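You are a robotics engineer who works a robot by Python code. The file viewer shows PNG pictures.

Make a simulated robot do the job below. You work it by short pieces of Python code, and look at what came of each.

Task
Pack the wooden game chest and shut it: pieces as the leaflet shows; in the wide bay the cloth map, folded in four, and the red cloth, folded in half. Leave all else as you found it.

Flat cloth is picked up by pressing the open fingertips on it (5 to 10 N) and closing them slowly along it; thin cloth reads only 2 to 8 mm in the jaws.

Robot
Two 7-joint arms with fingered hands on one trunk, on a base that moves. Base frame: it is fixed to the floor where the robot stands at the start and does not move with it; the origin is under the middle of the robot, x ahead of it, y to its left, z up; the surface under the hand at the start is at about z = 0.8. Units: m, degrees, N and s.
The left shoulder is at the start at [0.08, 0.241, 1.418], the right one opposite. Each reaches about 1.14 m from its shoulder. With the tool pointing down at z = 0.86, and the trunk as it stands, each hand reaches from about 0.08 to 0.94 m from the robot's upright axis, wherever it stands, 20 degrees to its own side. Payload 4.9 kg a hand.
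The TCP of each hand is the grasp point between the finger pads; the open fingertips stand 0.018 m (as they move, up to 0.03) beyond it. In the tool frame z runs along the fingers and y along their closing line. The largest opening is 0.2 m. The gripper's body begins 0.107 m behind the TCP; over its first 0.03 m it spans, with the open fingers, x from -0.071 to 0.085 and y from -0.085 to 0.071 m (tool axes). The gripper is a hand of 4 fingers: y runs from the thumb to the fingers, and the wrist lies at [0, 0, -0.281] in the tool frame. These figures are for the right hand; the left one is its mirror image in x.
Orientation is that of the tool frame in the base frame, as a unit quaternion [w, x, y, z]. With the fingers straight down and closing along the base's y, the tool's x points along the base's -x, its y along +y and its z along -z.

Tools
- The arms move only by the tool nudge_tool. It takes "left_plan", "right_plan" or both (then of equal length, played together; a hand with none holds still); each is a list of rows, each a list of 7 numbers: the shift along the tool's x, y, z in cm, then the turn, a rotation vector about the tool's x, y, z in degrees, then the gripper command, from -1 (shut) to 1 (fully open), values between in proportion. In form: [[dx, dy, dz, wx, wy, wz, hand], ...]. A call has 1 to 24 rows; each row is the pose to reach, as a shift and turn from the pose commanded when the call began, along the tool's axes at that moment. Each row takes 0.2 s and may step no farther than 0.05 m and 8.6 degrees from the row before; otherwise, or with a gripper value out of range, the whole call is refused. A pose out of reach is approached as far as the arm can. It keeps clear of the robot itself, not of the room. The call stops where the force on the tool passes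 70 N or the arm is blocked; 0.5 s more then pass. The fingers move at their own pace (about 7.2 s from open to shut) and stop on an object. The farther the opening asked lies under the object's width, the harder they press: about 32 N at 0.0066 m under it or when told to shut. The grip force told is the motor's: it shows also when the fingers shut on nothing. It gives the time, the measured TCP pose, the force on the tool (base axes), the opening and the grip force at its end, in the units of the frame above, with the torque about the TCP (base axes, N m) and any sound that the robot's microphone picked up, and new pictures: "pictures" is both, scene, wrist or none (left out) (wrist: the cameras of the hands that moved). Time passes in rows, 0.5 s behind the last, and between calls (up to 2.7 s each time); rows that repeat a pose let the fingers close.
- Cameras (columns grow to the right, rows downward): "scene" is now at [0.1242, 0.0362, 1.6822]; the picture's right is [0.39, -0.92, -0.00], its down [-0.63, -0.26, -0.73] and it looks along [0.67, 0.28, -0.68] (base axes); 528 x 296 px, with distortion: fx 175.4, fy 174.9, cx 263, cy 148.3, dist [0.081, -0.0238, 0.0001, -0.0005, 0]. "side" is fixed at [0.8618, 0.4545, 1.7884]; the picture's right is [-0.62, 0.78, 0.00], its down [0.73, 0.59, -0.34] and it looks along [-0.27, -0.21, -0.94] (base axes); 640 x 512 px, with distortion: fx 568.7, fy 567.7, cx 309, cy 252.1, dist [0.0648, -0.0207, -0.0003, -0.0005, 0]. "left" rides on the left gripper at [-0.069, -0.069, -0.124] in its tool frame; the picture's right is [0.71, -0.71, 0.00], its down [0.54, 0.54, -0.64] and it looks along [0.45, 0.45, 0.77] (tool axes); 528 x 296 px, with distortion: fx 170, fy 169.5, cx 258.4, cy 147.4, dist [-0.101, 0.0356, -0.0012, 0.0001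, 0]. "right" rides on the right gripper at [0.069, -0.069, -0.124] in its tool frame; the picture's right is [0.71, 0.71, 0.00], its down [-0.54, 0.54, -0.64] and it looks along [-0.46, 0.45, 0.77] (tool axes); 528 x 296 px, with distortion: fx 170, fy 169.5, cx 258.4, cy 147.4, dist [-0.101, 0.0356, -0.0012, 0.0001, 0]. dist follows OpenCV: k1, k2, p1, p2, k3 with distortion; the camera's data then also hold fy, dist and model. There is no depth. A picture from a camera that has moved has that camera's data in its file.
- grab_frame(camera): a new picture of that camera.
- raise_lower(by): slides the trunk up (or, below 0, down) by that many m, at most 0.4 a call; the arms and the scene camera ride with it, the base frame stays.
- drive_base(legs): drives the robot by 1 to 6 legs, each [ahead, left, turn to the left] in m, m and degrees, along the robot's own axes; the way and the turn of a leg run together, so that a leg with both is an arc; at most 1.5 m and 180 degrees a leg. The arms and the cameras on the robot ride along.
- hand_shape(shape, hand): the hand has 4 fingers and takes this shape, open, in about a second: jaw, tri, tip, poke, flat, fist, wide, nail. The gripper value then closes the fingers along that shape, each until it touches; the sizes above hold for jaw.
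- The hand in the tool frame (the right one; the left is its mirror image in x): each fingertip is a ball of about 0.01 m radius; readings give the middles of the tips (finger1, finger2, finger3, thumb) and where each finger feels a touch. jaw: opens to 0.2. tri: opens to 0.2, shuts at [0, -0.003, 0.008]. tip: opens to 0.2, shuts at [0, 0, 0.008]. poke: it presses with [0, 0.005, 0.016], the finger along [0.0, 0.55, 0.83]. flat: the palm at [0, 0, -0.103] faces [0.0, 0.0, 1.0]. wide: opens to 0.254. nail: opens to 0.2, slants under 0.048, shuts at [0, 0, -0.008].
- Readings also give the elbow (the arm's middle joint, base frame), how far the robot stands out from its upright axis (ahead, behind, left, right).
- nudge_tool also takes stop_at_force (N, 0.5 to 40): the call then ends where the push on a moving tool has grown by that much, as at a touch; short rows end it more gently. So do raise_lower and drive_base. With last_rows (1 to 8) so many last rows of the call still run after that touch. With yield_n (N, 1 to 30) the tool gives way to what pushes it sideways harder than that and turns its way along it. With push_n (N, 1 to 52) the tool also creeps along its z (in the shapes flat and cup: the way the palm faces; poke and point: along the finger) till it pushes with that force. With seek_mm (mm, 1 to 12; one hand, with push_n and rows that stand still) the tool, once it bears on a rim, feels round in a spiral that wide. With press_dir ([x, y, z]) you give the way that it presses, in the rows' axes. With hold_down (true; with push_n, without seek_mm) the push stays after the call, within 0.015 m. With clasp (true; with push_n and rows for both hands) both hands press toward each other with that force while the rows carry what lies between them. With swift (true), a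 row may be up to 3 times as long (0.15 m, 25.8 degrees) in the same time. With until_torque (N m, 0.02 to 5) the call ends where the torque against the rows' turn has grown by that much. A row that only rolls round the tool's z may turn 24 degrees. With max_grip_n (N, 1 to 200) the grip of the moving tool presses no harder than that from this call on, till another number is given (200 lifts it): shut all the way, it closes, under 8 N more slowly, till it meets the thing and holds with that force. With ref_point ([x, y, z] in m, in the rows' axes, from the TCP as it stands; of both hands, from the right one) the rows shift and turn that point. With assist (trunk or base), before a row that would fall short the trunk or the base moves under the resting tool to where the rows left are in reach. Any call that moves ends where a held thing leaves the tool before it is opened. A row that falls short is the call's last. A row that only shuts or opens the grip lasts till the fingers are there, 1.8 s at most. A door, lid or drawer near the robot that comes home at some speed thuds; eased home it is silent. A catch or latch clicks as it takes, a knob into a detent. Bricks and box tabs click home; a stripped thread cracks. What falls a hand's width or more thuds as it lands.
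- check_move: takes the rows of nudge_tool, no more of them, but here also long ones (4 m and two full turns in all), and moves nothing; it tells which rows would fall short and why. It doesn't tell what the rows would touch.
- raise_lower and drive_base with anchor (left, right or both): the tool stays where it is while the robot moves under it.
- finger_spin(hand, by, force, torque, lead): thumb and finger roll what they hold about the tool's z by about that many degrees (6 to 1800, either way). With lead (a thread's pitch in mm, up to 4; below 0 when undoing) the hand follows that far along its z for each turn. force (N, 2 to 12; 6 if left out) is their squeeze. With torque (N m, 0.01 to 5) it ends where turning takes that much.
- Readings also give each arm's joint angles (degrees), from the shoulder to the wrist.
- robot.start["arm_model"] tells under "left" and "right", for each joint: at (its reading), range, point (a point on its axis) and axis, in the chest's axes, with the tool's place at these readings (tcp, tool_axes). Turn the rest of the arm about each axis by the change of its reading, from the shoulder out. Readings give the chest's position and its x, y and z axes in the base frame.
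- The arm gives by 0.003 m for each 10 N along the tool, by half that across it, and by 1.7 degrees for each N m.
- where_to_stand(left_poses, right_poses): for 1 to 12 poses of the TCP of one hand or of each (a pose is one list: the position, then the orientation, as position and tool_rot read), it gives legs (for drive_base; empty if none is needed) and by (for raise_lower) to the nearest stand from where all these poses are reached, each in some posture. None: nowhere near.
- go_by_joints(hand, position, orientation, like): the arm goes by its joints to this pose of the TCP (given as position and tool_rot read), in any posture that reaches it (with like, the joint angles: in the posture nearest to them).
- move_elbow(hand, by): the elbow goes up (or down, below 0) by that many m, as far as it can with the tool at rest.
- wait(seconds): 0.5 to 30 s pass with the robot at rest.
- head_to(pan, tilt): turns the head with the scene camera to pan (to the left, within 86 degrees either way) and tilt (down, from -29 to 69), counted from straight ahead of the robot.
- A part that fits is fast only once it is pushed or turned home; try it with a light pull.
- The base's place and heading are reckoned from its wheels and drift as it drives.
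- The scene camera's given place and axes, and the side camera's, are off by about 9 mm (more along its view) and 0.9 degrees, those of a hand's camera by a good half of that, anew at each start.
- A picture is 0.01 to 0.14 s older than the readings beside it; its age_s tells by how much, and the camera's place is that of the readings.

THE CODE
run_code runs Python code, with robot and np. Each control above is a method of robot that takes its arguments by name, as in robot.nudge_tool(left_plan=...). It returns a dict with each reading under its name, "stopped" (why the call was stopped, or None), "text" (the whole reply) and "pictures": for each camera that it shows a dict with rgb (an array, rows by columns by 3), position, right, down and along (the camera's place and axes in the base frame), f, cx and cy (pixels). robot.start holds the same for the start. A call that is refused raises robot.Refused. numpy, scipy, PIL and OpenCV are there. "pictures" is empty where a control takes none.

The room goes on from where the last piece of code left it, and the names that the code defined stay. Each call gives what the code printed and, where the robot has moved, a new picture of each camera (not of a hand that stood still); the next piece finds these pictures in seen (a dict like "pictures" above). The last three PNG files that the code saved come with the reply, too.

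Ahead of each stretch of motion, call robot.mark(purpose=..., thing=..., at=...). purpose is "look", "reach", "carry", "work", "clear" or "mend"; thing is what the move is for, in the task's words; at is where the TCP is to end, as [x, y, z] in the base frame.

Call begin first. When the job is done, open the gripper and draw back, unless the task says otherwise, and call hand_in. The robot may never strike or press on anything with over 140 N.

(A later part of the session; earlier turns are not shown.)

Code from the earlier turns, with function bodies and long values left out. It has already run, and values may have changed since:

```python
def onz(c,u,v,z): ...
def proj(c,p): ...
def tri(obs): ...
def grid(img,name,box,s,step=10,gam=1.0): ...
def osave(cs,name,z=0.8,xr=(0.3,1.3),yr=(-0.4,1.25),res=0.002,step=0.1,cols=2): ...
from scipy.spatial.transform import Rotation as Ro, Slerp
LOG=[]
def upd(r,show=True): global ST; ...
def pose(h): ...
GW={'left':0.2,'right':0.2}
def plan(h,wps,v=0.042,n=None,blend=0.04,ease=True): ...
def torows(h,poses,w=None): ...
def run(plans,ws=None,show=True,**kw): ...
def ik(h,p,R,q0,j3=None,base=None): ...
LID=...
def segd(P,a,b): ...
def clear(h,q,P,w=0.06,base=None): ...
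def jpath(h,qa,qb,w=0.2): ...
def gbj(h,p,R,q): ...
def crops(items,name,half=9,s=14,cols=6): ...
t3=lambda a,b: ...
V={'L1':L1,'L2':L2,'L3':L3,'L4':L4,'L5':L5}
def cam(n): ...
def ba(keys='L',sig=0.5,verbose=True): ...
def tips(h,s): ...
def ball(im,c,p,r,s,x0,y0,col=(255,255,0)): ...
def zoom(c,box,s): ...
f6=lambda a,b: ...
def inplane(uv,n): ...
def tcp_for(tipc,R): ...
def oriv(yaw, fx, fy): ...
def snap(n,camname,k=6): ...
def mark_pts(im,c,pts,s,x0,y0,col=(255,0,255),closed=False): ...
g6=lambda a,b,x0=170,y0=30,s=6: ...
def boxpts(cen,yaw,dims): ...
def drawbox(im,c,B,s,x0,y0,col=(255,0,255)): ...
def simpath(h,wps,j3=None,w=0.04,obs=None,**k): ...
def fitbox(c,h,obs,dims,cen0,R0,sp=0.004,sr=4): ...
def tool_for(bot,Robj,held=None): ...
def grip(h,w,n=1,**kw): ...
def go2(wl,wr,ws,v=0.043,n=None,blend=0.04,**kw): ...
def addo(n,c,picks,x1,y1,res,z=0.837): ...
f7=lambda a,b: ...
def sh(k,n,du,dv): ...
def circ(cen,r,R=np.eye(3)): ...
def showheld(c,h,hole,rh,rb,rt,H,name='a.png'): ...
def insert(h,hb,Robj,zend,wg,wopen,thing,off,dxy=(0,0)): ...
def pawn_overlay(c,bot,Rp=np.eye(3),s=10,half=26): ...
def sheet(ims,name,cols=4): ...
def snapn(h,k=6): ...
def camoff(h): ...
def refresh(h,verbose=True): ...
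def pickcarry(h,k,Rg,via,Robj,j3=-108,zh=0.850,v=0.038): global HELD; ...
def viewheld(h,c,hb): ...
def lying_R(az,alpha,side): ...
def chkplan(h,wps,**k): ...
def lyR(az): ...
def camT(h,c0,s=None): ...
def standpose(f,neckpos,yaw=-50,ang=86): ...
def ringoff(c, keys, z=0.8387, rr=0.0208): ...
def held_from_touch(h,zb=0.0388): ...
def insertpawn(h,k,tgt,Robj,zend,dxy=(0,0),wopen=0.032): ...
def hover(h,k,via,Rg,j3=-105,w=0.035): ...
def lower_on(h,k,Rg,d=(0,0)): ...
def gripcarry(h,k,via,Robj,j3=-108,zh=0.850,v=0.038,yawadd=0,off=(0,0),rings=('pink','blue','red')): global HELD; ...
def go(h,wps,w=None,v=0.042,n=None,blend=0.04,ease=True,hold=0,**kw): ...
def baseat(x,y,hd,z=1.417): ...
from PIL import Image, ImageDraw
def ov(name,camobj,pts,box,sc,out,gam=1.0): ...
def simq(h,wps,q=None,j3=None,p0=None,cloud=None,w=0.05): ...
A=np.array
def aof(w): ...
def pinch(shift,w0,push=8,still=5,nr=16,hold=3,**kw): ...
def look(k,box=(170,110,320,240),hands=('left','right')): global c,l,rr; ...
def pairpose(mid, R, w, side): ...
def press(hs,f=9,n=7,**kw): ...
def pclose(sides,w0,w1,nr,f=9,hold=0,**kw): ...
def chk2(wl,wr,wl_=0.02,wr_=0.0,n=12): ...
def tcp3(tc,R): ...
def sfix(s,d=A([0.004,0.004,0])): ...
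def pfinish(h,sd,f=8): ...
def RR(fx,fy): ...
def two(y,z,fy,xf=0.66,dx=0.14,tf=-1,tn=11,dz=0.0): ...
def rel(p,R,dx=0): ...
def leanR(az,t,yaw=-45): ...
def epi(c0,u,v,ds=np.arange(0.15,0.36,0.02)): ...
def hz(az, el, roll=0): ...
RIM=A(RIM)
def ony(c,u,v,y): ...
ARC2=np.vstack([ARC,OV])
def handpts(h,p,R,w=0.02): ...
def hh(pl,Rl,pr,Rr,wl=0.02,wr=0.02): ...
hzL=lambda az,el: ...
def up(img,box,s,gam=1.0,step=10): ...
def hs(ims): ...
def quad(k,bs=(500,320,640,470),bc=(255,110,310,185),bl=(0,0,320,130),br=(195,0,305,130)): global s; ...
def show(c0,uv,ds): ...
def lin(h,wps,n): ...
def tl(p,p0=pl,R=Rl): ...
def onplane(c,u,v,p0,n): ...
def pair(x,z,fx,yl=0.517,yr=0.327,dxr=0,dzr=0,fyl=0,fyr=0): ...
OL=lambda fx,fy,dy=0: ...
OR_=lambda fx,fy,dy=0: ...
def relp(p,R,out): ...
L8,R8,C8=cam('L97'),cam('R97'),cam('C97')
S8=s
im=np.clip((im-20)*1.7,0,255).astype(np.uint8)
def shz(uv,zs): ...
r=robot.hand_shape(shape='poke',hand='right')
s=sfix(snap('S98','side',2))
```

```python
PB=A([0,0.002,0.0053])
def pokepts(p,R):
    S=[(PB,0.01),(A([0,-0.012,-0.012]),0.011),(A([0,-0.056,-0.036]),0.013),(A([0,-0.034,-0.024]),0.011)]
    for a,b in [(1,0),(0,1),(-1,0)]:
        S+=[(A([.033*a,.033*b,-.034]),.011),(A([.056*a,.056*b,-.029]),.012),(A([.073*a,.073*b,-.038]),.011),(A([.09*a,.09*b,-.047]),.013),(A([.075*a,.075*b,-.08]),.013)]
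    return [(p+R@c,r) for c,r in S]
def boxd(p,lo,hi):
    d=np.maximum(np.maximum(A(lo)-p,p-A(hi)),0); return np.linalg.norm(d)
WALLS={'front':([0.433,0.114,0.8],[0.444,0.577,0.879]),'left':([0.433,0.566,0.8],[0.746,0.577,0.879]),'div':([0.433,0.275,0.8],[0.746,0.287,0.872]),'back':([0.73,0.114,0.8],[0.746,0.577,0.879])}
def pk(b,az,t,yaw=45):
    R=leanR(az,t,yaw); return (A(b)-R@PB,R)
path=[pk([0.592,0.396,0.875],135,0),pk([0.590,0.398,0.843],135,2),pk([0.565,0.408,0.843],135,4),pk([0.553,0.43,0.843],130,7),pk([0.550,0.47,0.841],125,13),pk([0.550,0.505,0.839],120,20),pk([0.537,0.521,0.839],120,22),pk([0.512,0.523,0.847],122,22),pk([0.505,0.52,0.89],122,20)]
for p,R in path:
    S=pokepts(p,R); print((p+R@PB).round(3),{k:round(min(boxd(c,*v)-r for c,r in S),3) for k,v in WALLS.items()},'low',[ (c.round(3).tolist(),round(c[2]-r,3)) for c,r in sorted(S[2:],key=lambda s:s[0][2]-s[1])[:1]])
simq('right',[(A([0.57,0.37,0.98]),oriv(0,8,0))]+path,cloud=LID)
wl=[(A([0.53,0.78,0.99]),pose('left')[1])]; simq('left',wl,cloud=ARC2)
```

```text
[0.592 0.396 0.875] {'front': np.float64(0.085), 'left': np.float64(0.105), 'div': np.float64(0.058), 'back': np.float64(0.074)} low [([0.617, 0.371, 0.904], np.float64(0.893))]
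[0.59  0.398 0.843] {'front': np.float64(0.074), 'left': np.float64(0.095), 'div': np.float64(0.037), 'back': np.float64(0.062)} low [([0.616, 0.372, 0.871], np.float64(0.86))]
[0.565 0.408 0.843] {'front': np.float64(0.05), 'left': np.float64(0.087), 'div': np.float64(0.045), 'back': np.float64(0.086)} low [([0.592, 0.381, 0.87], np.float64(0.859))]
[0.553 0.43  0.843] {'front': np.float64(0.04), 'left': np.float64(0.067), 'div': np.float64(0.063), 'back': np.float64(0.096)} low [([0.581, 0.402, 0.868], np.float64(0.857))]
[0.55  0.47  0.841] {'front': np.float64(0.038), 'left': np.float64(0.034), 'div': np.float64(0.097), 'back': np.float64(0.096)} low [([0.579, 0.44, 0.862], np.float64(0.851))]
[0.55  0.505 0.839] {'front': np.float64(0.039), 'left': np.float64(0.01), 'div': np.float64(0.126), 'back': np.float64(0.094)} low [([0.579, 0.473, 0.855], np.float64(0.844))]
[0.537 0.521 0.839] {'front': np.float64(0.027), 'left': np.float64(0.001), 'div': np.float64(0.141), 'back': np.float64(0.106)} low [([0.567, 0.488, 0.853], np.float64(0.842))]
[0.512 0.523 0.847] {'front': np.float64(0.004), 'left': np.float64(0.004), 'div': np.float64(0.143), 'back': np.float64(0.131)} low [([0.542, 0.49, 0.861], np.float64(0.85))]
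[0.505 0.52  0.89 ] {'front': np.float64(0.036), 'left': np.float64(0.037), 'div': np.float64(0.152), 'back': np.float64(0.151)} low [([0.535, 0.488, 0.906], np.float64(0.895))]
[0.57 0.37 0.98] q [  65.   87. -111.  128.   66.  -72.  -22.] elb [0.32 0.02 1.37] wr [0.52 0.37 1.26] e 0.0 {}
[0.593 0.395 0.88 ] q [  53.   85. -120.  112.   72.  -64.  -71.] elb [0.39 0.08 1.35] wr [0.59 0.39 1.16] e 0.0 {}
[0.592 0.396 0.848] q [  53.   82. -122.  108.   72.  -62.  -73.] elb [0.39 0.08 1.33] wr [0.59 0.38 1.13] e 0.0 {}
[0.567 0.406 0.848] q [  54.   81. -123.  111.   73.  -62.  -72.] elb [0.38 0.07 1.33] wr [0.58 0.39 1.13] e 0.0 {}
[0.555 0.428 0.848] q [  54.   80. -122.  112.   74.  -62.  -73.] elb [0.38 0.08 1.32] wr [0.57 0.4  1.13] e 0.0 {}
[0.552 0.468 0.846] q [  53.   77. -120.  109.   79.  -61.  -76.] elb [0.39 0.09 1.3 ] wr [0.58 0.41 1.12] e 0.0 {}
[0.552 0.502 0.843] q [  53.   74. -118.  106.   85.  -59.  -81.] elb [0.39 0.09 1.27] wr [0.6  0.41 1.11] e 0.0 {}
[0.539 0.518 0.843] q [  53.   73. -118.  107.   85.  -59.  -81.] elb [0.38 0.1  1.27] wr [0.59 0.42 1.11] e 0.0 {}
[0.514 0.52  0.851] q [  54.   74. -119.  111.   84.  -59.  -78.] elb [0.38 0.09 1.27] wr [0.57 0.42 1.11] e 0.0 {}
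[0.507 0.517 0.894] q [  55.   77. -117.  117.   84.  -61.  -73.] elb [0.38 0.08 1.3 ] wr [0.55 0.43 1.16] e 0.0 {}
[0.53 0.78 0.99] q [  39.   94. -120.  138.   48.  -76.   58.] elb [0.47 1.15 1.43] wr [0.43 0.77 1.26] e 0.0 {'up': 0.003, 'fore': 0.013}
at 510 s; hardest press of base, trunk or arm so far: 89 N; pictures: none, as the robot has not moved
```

```python
path=[pk([0.592,0.396,0.875],135,0),pk([0.590,0.398,0.843],135,2),pk([0.565,0.408,0.843],135,4),pk([0.553,0.43,0.843],130,7),pk([0.550,0.47,0.841],125,14),pk([0.550,0.502,0.839],120,22),pk([0.537,0.515,0.839],120,24),pk([0.516,0.517,0.847],124,24),pk([0.508,0.515,0.89],122,20)]
for p,R in path[4:]:
    S=pokepts(p,R); print((p+R@PB).round(3),{k:round(float(min(boxd(c,*v)-r for c,r in S)),3) for k,v in WALLS.items()})
for wl in ([(A([0.52,0.69,0.99]),oriv(-135,25,-30))],[(A([0.53,0.68,0.97]),oriv(-135,30,-45))]):
    PL=plan('left',wl,n=14); simq('left',[(a[0],a[1]) for a in PL[2::3]]+wl,cloud=ARC2); print(min(hh(*wl[0],p,R,0.054,0.1) for p,R in path))
```

```text
[0.55  0.47  0.841] {'front': 0.038, 'left': 0.034, 'div': 0.096, 'back': 0.096}
[0.55  0.502 0.839] {'front': 0.04, 'left': 0.013, 'div': 0.122, 'back': 0.093}
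[0.537 0.515 0.839] {'front': 0.027, 'left': 0.006, 'div': 0.133, 'back': 0.105}
[0.516 0.517 0.847] {'front': 0.009, 'left': 0.008, 'div': 0.136, 'back': 0.125}
[0.508 0.515 0.89 ] {'front': 0.038, 'left': 0.04, 'div': 0.147, 'back': 0.148}
[0.529 0.592 1.03 ] q [  19.   89. -108.  129.   55.  -82.   65.] elb [0.53 1.   1.4 ] wr [0.43 0.62 1.29] e 0.0 {}
[0.526 0.622 1.018] q [  29.   87. -111.  135.   47.  -74.   63.] elb [0.51 1.08 1.38] wr [0.42 0.68 1.28] e 0.0 {'up': 0.06, 'fore': 0.07}
[0.524 0.651 1.006] q [  40.   85. -116.  138.   38.  -63.   60.] elb [0.46 1.15 1.36] wr [0.42 0.75 1.25] e 0.0 {'up': 0.066, 'fore': 0.076}
[0.521 0.68  0.994] q [  51.   84. -121.  138.   32.  -51.   56.] elb [0.41 1.21 1.35] wr [0.42 0.82 1.22] e 0.0 {}
[0.52 0.69 0.99] q [  54.   83. -122.  138.   30.  -46.   54.] elb [0.39 1.23 1.34] wr [0.42 0.84 1.21] e 0.0 {}
0.08278667150693282
[0.531 0.591 1.026] q [  21.   89. -109.  130.   52.  -79.   64.] elb [0.53 1.02 1.39] wr [0.43 0.63 1.29] e 0.0 {}
[0.531 0.618 1.009] q [  34.   85. -114.  135.   39.  -67.   61.] elb [0.49 1.11 1.36] wr [0.42 0.71 1.25] e 0.0 {'up': 0.064, 'fore': 0.074}
[0.53  0.644 0.992] q [  47.   82. -120.  136.   28.  -50.   56.] elb [0.43 1.19 1.33] wr [0.43 0.79 1.21] e 0.0 {}
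[0.53  0.671 0.976] q [  58.   79. -127.  133.   21.  -30.   51.] elb [0.36 1.24 1.31] wr [0.43 0.86 1.16] e 0.0 {}
[0.53 0.68 0.97] q [  61.   79. -129.  131.   19.  -23.   49.] elb [0.34 1.25 1.3 ] wr [0.44 0.89 1.14] e 0.0 {}
0.0767267230448399
at 510 s; hardest press of base, trunk or arm so far: 89 N; pictures: none, as the robot has not moved
```

```python
for wl in ([(A([0.60,0.68,1.0]),oriv(-130,25,-8)),(A([0.72,0.72,0.95]),oriv(-125,30,-15))],[(A([0.62,0.67,1.0]),oriv(-130,25,-5)),(A([0.80,0.72,0.95]),oriv(-125,35,-10))]):
    PL=plan('left',wl,n=12); simq('left',[(a[0],a[1]) for a in PL[1::2]],cloud=np.vstack([ARC2,LID])); print(min(hh(*wl[-1],p,R,0.054,0.1) for p,R in path))
```

```text
[0.551 0.6   1.029] q [  19.   90. -108.  126.   57.  -83.   65.] elb [0.54 1.   1.4 ] wr [0.45 0.61 1.29] e 0.0 {}
[0.577 0.643 1.013] q [  28.   88. -110.  128.   51.  -77.   64.] elb [0.51 1.07 1.39] wr [0.47 0.67 1.27] e 0.0 {'up': 0.057, 'fore': 0.067}
[0.608 0.678 0.997] q [  36.   87. -113.  127.   46.  -69.   61.] elb [0.48 1.12 1.38] wr [0.49 0.72 1.25] e 0.0 {'up': 0.048, 'fore': 0.058}
[0.651 0.697 0.979] q [  39.   85. -114.  122.   43.  -62.   58.] elb [0.47 1.14 1.36] wr [0.53 0.76 1.23] e 0.0 {'up': 0.062, 'fore': 0.072}
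[0.697 0.712 0.96 ] q [  42.   83. -115.  116.   42.  -54.   54.] elb [0.46 1.16 1.35] wr [0.57 0.79 1.2 ] e 0.0 {'up': 0.079}
[0.72 0.72 0.95] q [  42.   83. -115.  113.   41.  -50.   52.] elb [0.45 1.16 1.34] wr [0.59 0.8  1.19] e 0.0 {}
0.11447715905587334
[0.562 0.603 1.026] q [  19.   90. -108.  125.   57.  -83.   64.] elb [0.53 1.   1.4 ] wr [0.46 0.61 1.29] e 0.0 {}
[0.602 0.649 1.008] q [  28.   88. -111.  125.   51.  -76.   63.] elb [0.51 1.07 1.39] wr [0.49 0.67 1.27] e 0.0 {'up': 0.057, 'fore': 0.067}
[0.652 0.679 0.991] q [  34.   87. -112.  121.   47.  -69.   60.] elb [0.49 1.11 1.38] wr [0.53 0.71 1.24] e 0.0 {'up': 0.051, 'fore': 0.061}
[0.711 0.695 0.975] q [  35.   85. -113.  114.   43.  -62.   56.] elb [0.48 1.12 1.37] wr [0.57 0.74 1.22] e 0.0 {'up': 0.061, 'fore': 0.071, 'fing': 0.076}
[0.77  0.712 0.958] q [  36.   83. -114.  107.   41.  -55.   53.] elb [0.48 1.12 1.35] wr [0.62 0.76 1.19] e 0.0 {'up': 0.075}
[0.8  0.72 0.95] q [  36.   82. -114.  102.   39.  -51.   52.] elb [0.48 1.12 1.34] wr [0.64 0.78 1.18] e 0.0 {}
0.15009538970252057
at 510 s; hardest press of base, trunk or arm so far: 89 N; pictures: none, as the robot has not moved
```

```python
wl=[(A([0.58,0.65,0.99]),oriv(-135,25,-6)),(A([0.65,0.70,0.93]),oriv(-130,28,-16))]
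wr=[(A([0.565,0.365,0.97]),oriv(5,8,0)),path[0]]
PL=plan('left',wl,n=15); PR=plan('right',wr,n=15)
simq('left',[(a[0],a[1]) for a in PL[2::3]],cloud=np.vstack([ARC2,LID,RIM]))
print(max(np.degrees(Ro.from_matrix(a[1].T@b[1]).magnitude()) for a,b in zip(PR[:-1],PR[1:])))
GW['right']=0.0
res=robot.check_move(left_plan=torows('left',PL,0.054),right_plan=torows('right',PR,0))['text'].split('\n')[0]; print(res)
if res.startswith('every'):
    robot.mark(purpose='mend',thing='red cloth (turn its turned-back edge forward)',at=[float(x) for x in path[0][0]])
    r=run({'left':PL,'right':PR},{'left':0.054,'right':0})
    print([l for l in r['text'].split('\n') if 'tips' in l])
    look(99,box=(280,130,400,240))
```

```text
[0.549 0.598 1.022] q [  18.   89. -109.  126.   56.  -83.   65.] elb [0.54 0.99 1.4 ] wr [0.44 0.61 1.29] e 0.0 {}
[0.571 0.633 1.   ] q [  26.   88. -112.  128.   49.  -77.   64.] elb [0.52 1.05 1.39] wr [0.46 0.66 1.26] e 0.0 {'up': 0.071}
[0.598 0.662 0.975] q [  33.   86. -116.  126.   43.  -69.   61.] elb [0.49 1.1  1.37] wr [0.48 0.71 1.23] e 0.0 {'up': 0.062, 'fore': 0.072}
[0.629 0.685 0.948] q [  39.   84. -118.  123.   38.  -59.   58.] elb [0.47 1.14 1.35] wr [0.51 0.76 1.2 ] e 0.0 {'up': 0.077}
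[0.65 0.7  0.93] q [  42.   82. -120.  120.   35.  -53.   56.] elb [0.45 1.16 1.34] wr [0.53 0.78 1.17] e 0.0 {}
7.297643700272819
every row is in reach
t 514.1 stopped: None base [0.0233, 0.6558, 0.2] chest [0.0281, 0.653, 1.4155]
left [0.6516, 0.6994, 0.929] [0.223, 0.885, 0.375, 0.16] F [-1.0, -2.7, 0.5] w 0.0539 g 0.1 q [40.5, 82.1, -120.2, 120.6, 33.9, -54.2, 58.6] elb [0.46, 1.153, 1.334]
right [0.5946, 0.3952, 0.8806] [-0.001, -0.381, 0.925, 0.002] F [-1.1, -0.5, 2.0] w 0.0 g 0.0 q [52.2, 85.9, -121.3, 112.1, 72.8, -62.9, -69.6] elb [0.401, 0.083, 1.362]
['left_fingertips: [[-0.0364, 0.0006, 0.0081], [-0.0002, 0.0365, 0.0084], [0.0359, 0.0003, 0.0078], [-0.0005, -0.0358, 0.0077]]', 'right_fingertips: [[0.0342, -0.0006, -0.0378], [-0.0007, 0.0341, -0.0382], [-0.0342, -0.0001, -0.0376], [-0.0003, -0.0002, 0.0079]]']
at 514 s; hardest press of base, trunk or arm so far: 89 N; pictures: scene, right, left, side, a.png, b.png
```

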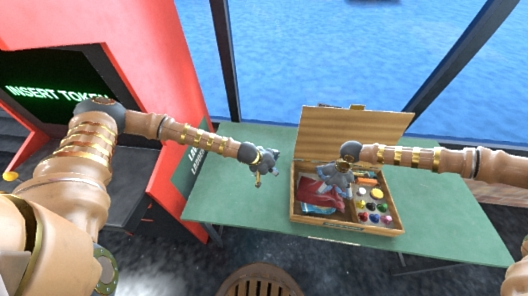

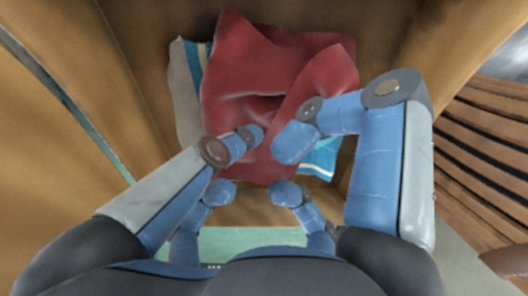

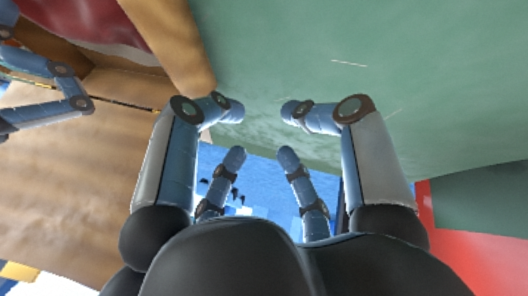

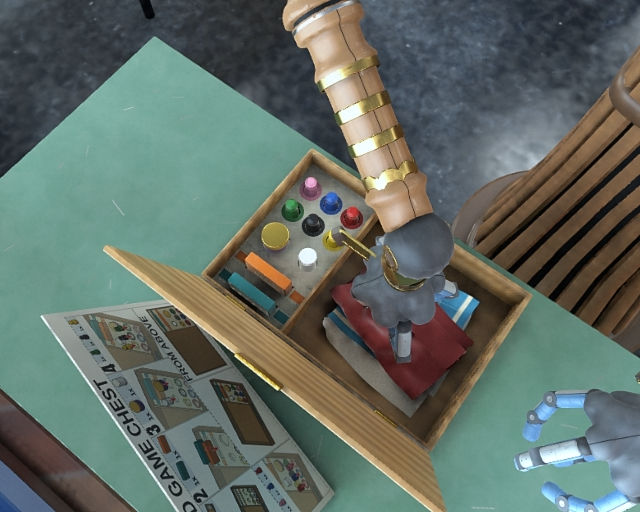

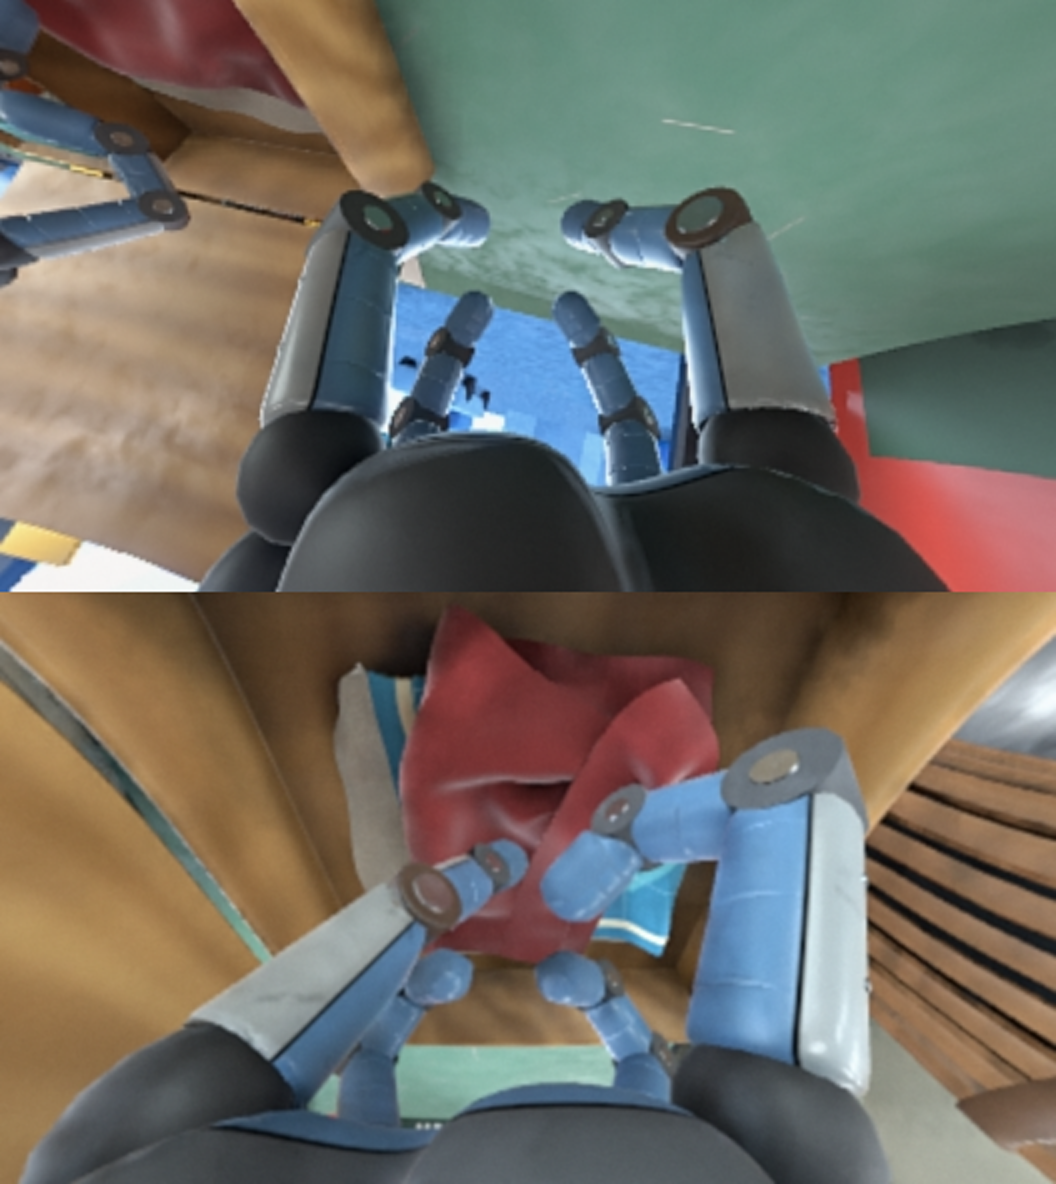

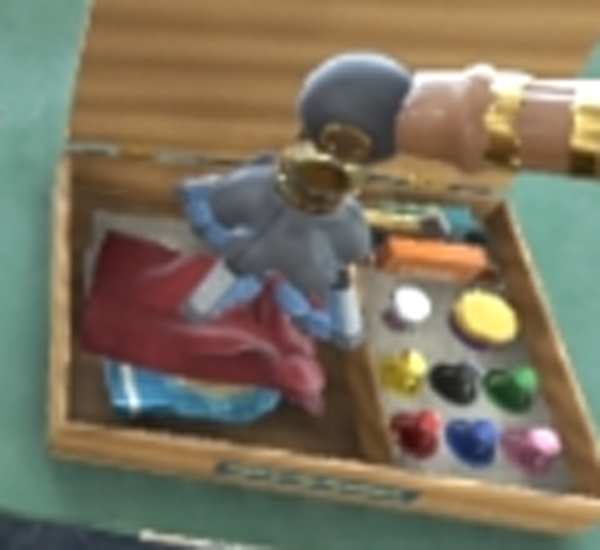

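```python
R9=cam('R99'); S7=sfix(cam('S97'))
edge=[(377,279),(383,289),(389,298),(400,312),(415,335),(430,353),(445,369)]
pts=[onz(S7,*uv,z) for uv in edge for z in (0.83,0.845,0.86)]
im=ov('R99',R9,pts,(190,0,370,200),6,None,0.75)
d=ImageDraw.Draw(im)
for uv in edge:
    q=np.ravel(proj(R9,onz(S7,*uv,0.83))); d.text(((q[0]-190)*6+5,q[1]*6+5),str(onz(S7,*uv,0.83).round(3)[:2]),fill=(255,255,0))
im.save('a.png'); print(R9['position'])
```

```text
[0.58838597 0.30282334 1.0008164 ]
at 514 s; hardest press of base, trunk or arm so far: 89 N; pictures: a.png
```

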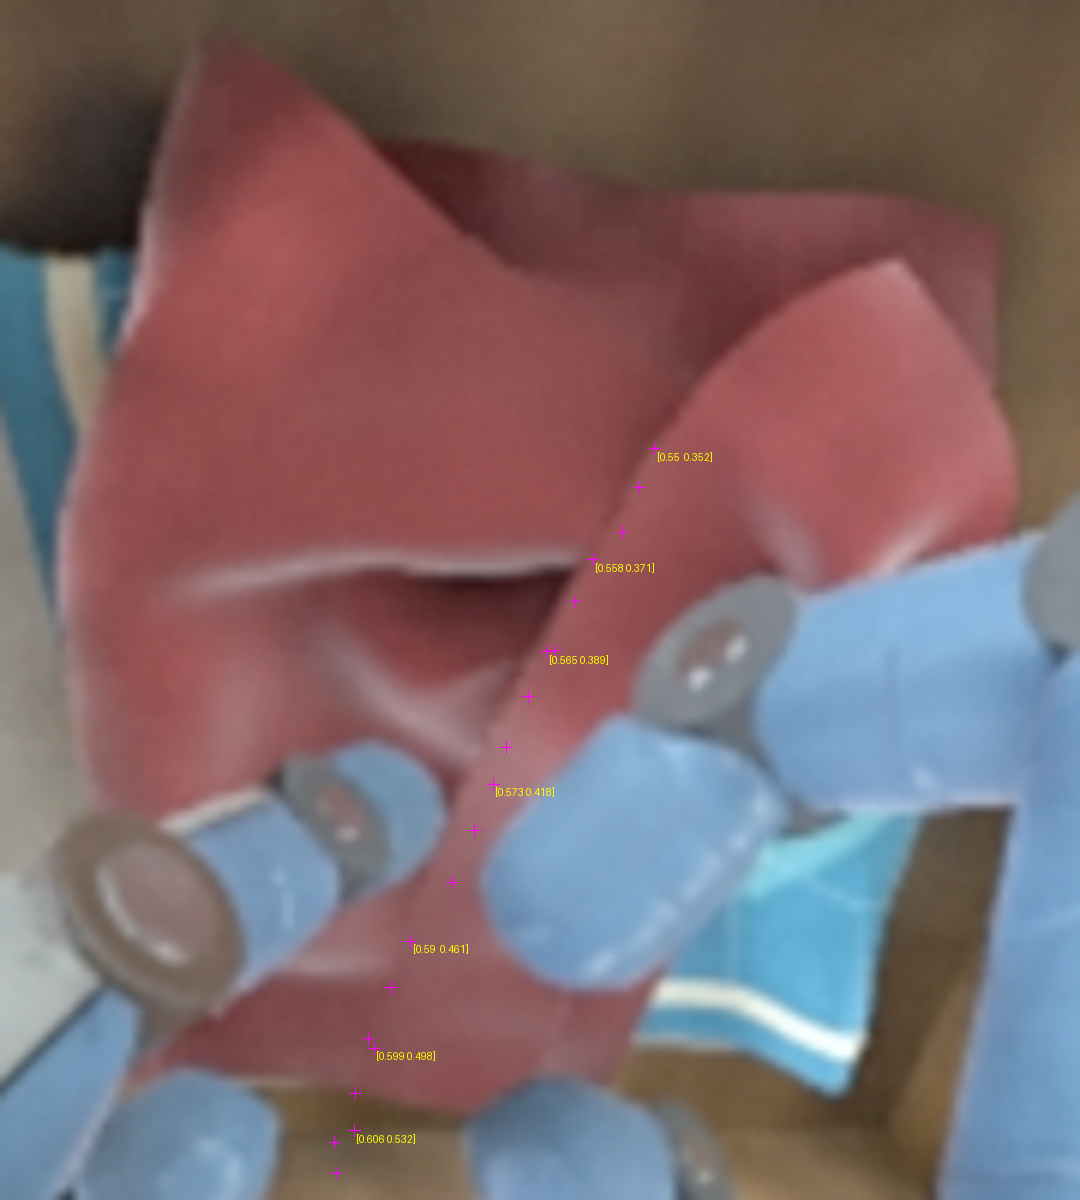

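```python
PB=A([0,0,0.008])
wr=[pk([0.590,0.388,0.858],135,1),pk([0.587,0.387,0.841],135,2),pk([0.566,0.394,0.841],135,4),pk([0.556,0.412,0.843],132,6)]
robot.mark(purpose='mend',thing='red cloth (turn its turned-back edge forward)',at=[float(x) for x in wr[-1][0]])
r=run({'right':plan('right',wr,n=11,blend=0.006)},{'right':0})
look(100,box=(280,150,380,230),hands=('right',)); grid(V['R100']['rgb'],'a.png',(170,0,390,220),5,20,0.75)
s=sfix(snap('S100','side',2)); grid(V['S100']['rgb'],'c.png',(300,220,520,440),4,20,0.8)
```

```text
t 516.6 stopped: None base [0.0233, 0.6558, 0.2] chest [0.0279, 0.653, 1.4155]
right [0.5567, 0.4111, 0.851] [-0.016, -0.381, 0.923, 0.049] F [0.5, -0.7, 0.5] w 0.0 g 0.0 q [54.3, 82.0, -123.0, 112.4, 73.9, -61.1, -72.0] elb [0.386, 0.076, 1.331]
at 517 s; hardest press of base, trunk or arm so far: 89 N; pictures: scene, right, side, b.png, a.png, c.png
```

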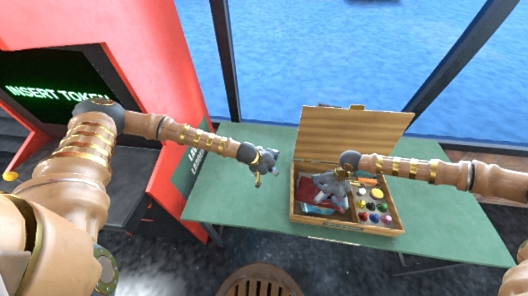

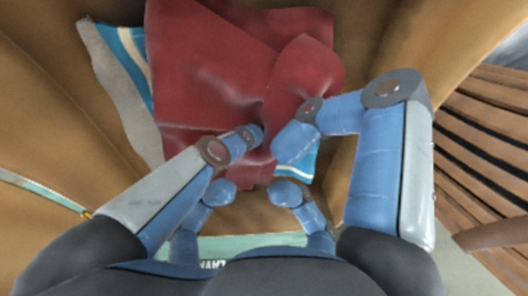

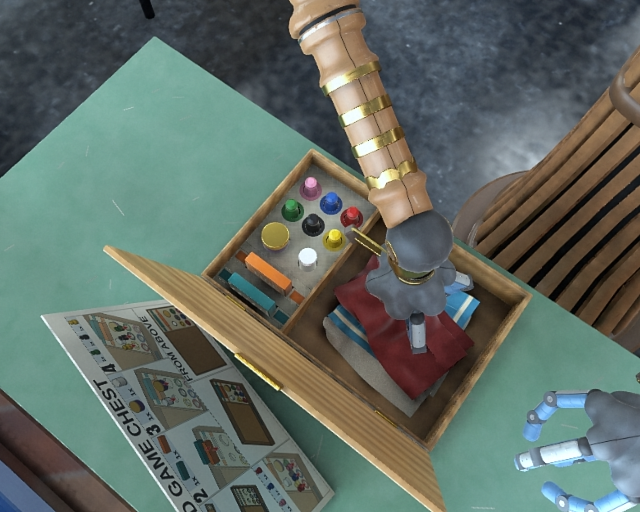

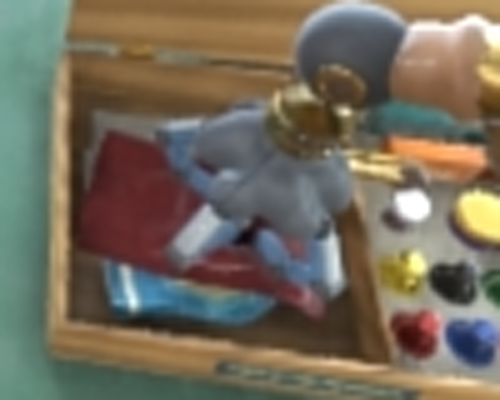

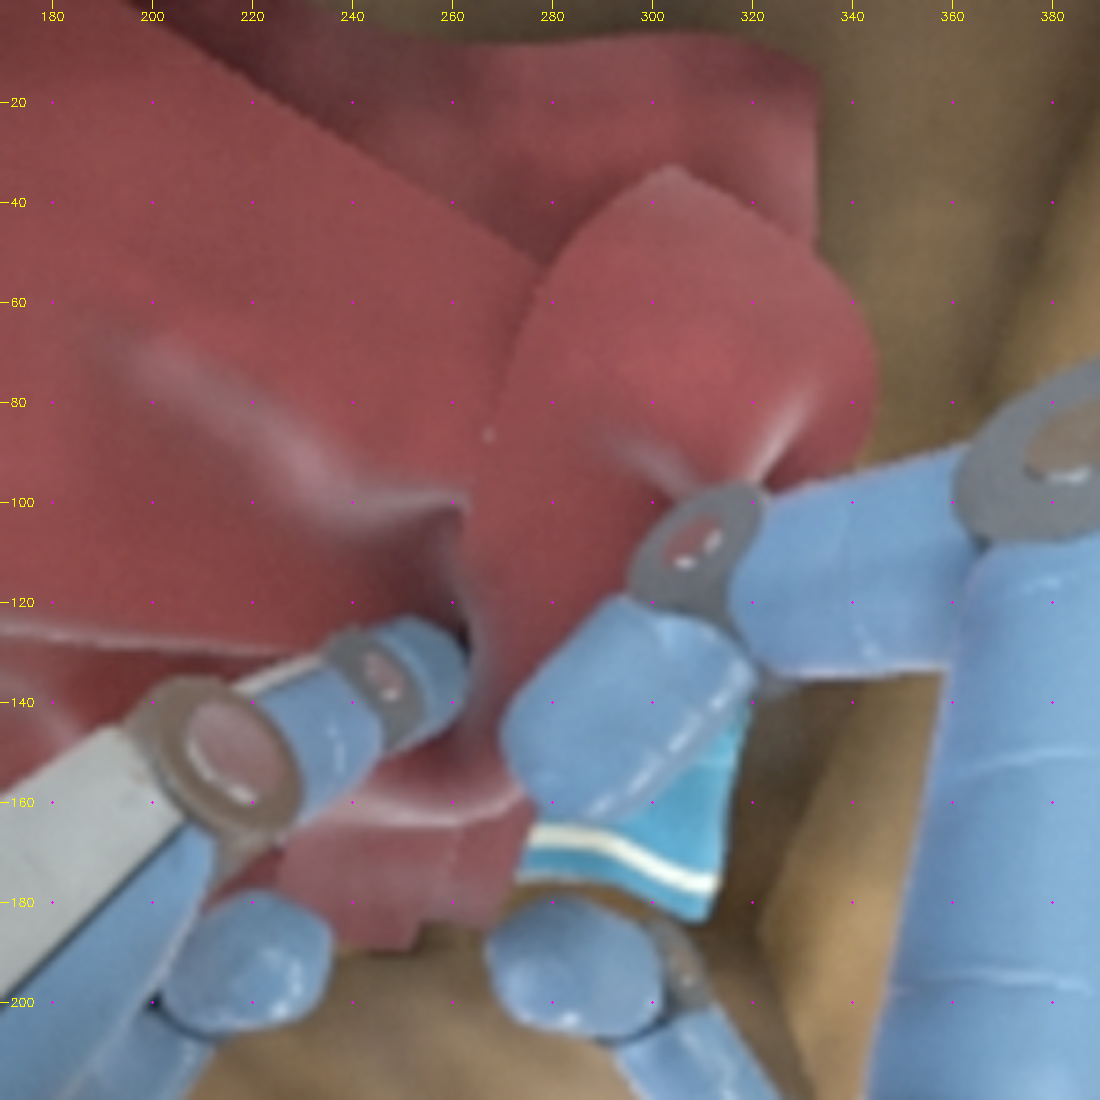

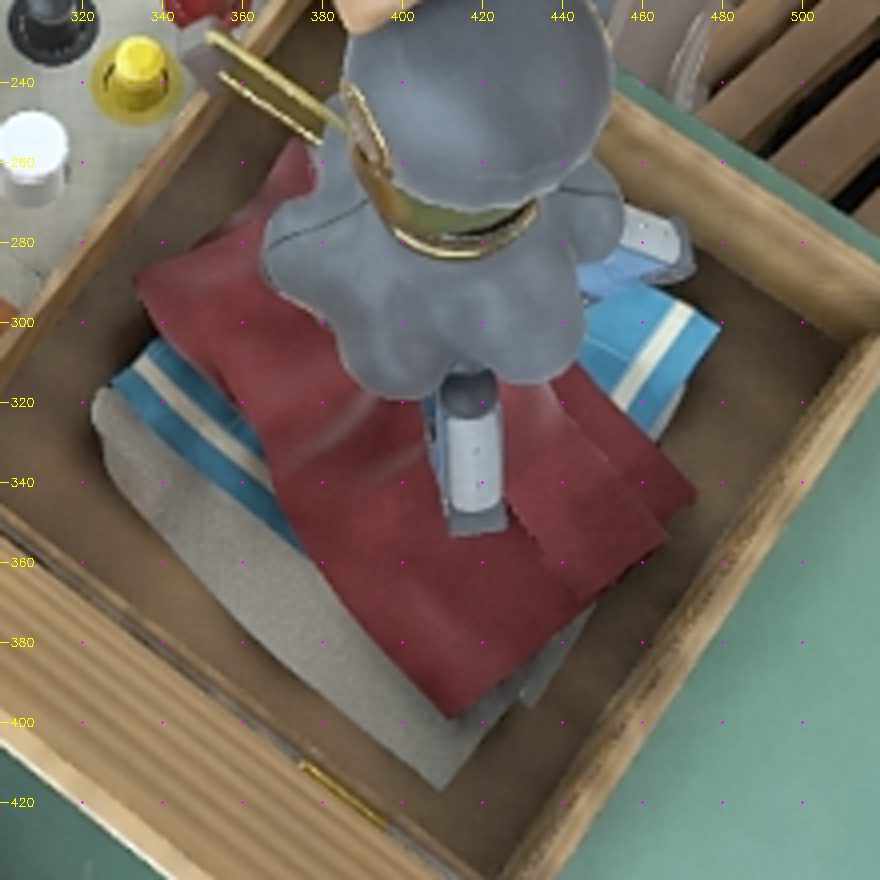

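```python
snap('R100','right',10)
im=V['R100']['rgb'].astype(float); im=np.clip((im-35)*2.0,0,255).astype(np.uint8)
grid(im,'a.png',(215,80,305,195),10,10,1.0)
grid(V['C100']['rgb'],'b.png',(295,175,355,220),18,10,0.8)
```

```text
at 517 s; hardest press of base, trunk or arm so far: 89 N; pictures: a.png, b.png
```

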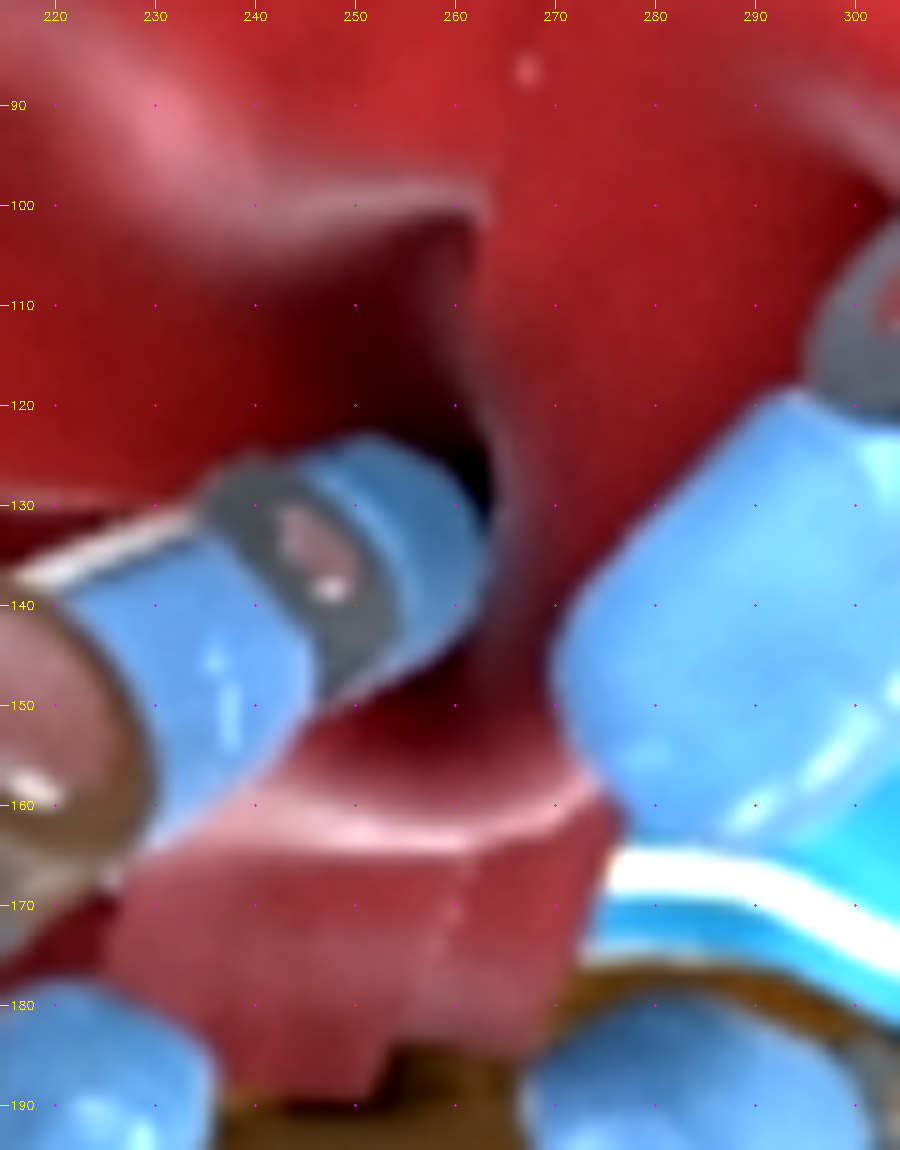

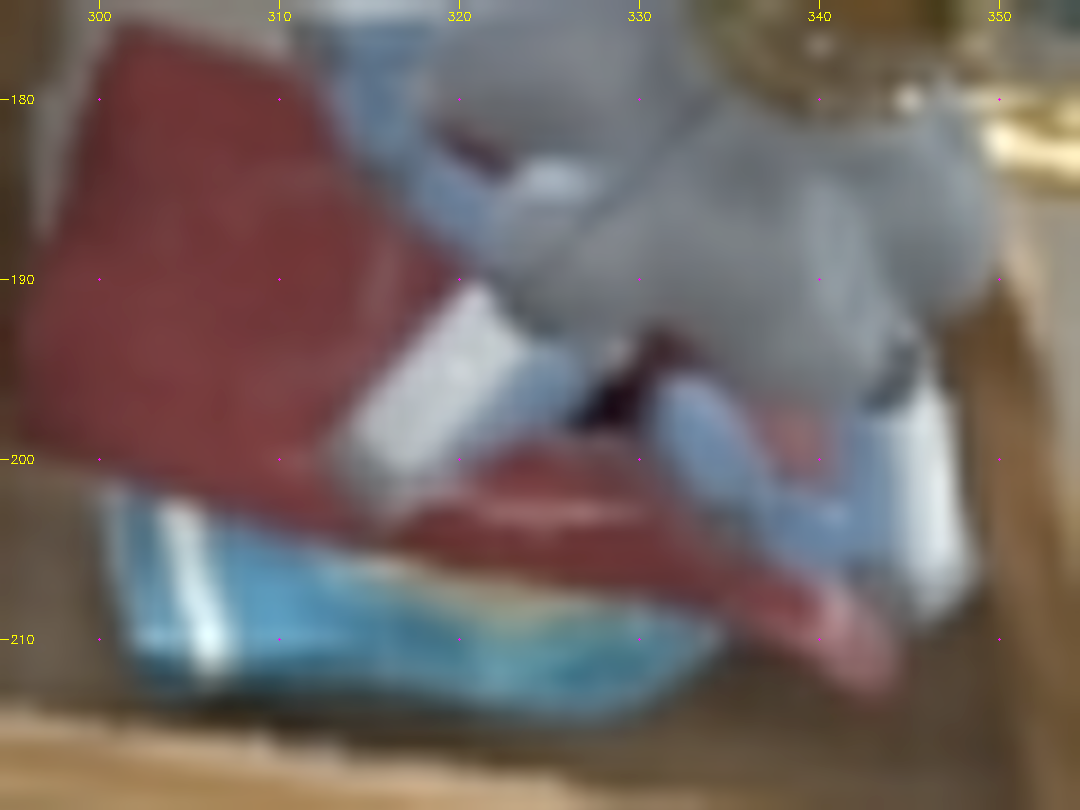

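```python
wr=[pk([0.560,0.408,0.865],132,5),pk([0.545,0.37,0.935],135,0)]
robot.mark(purpose='mend',thing='red cloth (take it up by its raised corner)',at=[float(x) for x in wr[-1][0]])
r=run({'right':plan('right',wr,n=6,blend=0.01)},{'right':0})
look(101,box=(280,150,380,230),hands=('right',)); grid(V['R101']['rgb'],'a.png',(150,0,390,200),5,20,0.75)
s=sfix(snap('S101','side',2)); grid(V['S101']['rgb'],'c.png',(300,220,520,440),4,20,0.8)
```

```text
t 518.4 stopped: None base [0.0233, 0.6558, 0.2] chest [0.0278, 0.6528, 1.4146]
right [0.5447, 0.3701, 0.9429] [0.0, -0.385, 0.923, -0.001] F [0.6, 0.6, 0.7] w 0.0 g 0.1 q [59.4, 92.0, -119.0, 123.9, 74.2, -65.1, -67.8] elb [0.36, 0.046, 1.41]
at 518 s; hardest press of base, trunk or arm so far: 89 N; pictures: scene, right, side, b.png, a.png, c.png
```

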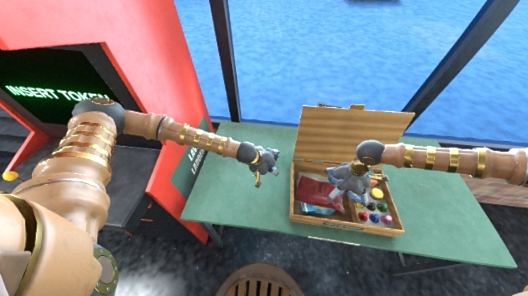

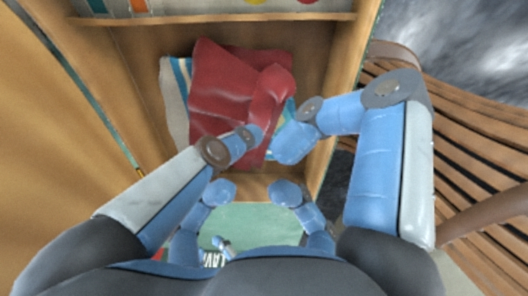

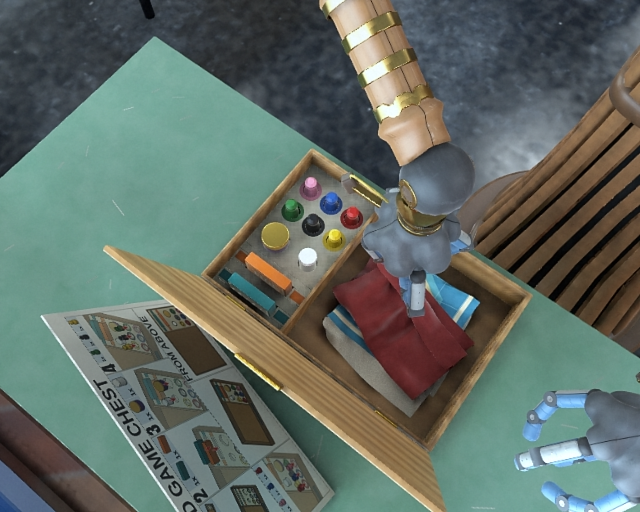

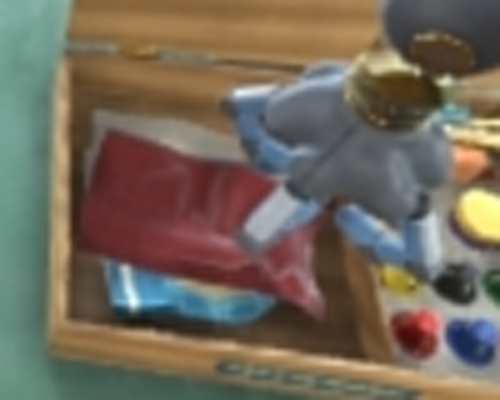

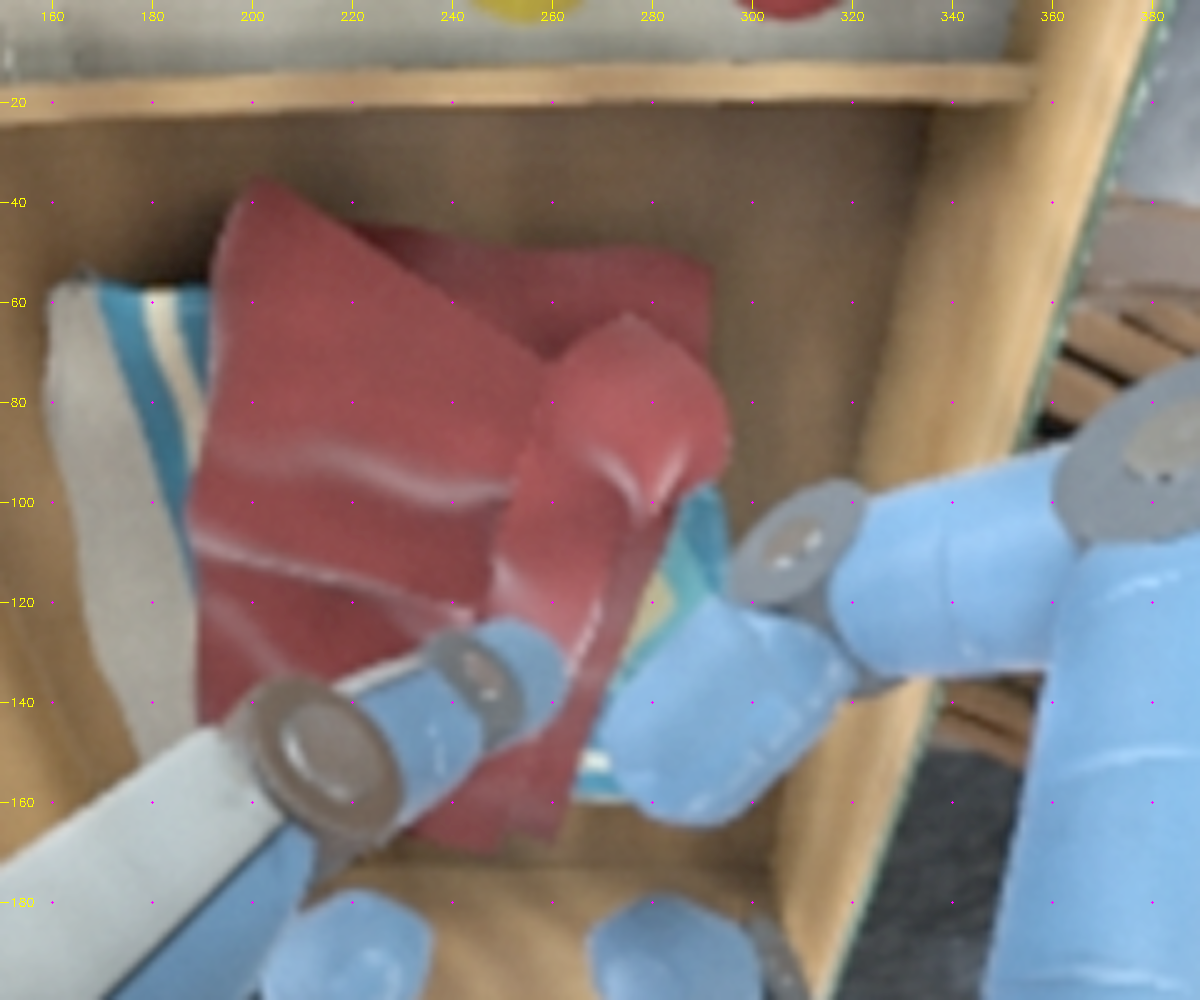

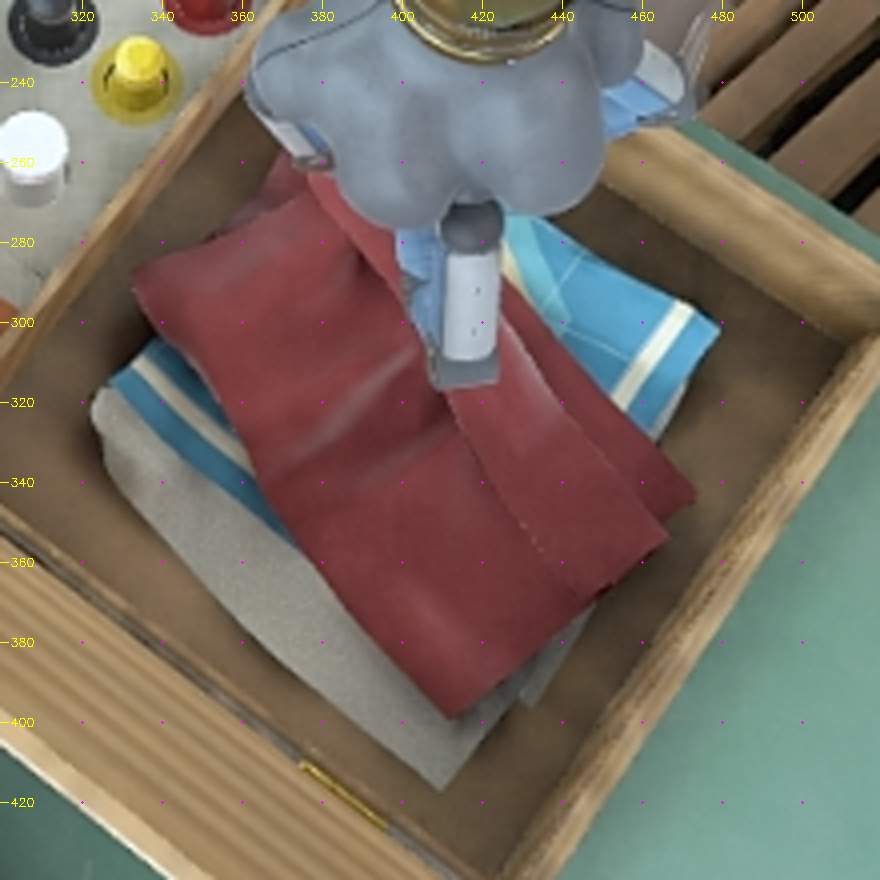

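```python
Ra,Rb=cam('R100'),cam('R101')
for n,a,b in [('A',(304,33),(275.5,62.5)),('side',(345,72),(295.5,87)),('knot',(319,97),(278,101)),('B',(333,15),(292,53)),('cross',(278,53),(259,71)),('ridge',(262,100),(252,97)),('lowedge',(305,6),(275,48))]:
    print(n,tri([(Ra,*a),(Rb,*b)]))
print(Ra['position'],Rb['position'])
print(tri([(Rb,275.5,62.5),(cam('C101'),341.5,207)]))
```

```text
A (array([0.51752317, 0.33097865, 0.82732159]), [array([-0.2, -1.3]), array([0.1, 0.7])])
side (array([0.49386574, 0.35073015, 0.855778  ]), [array([-0.4,  2.3]), array([ 0.1, -1.2])])
knot (array([0.51579264, 0.36101341, 0.87265339]), [array([-1.2,  3.9]), array([ 0.5, -2. ])])
B (array([0.49592331, 0.32062981, 0.81947387]), [array([-0.2, -1.5]), array([0.2, 0.7])])
cross (array([0.53897271, 0.33722526, 0.84982713]), [array([-0.1, -3.6]), array([0.1, 1.8])])
ridge (array([0.54851373, 0.36508184, 0.86028653]), [array([ 1.2, -1.5]), array([-0.7,  0.8])])
lowedge (array([0.51822442, 0.31525588, 0.82136791]), [array([-0.7, -2.5]), array([0.5, 1.2])])
[0.55841387 0.30990925 0.96395493] [0.53914478 0.27826107 1.06327707]
(array([0.51915023, 0.32993161, 0.83230577]), [array([-0.8,  0.7]), array([0.2, 0.2])])
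at 518 s; hardest press of base, trunk or arm so far: 89 N; pictures: none, as the robot has not moved
```

```python
L5,R5=cam('L95'),cam('R95')
for n,a,b in [('red edge on bump',(82,98),(294,96)),('red edge 2',(112,93),(312,93)),('red edge 3',(185,72),(371,74)),('bump white line',(90,72),(305,70)),('yellow tip',(104,87),(308,82)),('bump front',(100,52),(318,50))]:
    print(n,tri([(L5,*a),(R5,*b)]))
osave([cam('R99'),cam('R101'),sfix(cam('S97')),cam('R97')],'a.png',0.845,(0.46,0.62),(0.28,0.46),0.0003,0.02,2)
```

```text
red edge on bump (array([0.50992666, 0.36990093, 0.85039304]), [array([0.3, 1.1]), array([ 0.1, -1.1])])
red edge 2 (array([0.5169453 , 0.38749859, 0.84101028]), [array([0.4, 1.7]), array([ 0.2, -1.7])])
red edge 3 (array([0.52272913, 0.45085694, 0.81722139]), [array([0.1, 0.6]), array([ 0.2, -0.6])])
bump white line (array([0.49940781, 0.38054103, 0.83291835]), [array([0.5, 1.3]), array([ 0.1, -1.3])])
yellow tip (array([0.51038324, 0.3836373 , 0.83698711]), [array([-0.2, -0.5]), array([-0. ,  0.5])])
bump front (array([0.49118269, 0.39224776, 0.82039425]), [array([0.5, 1.1]), array([ 0.2, -1.1])])
at 518 s; hardest press of base, trunk or arm so far: 89 N; pictures: a.png
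```

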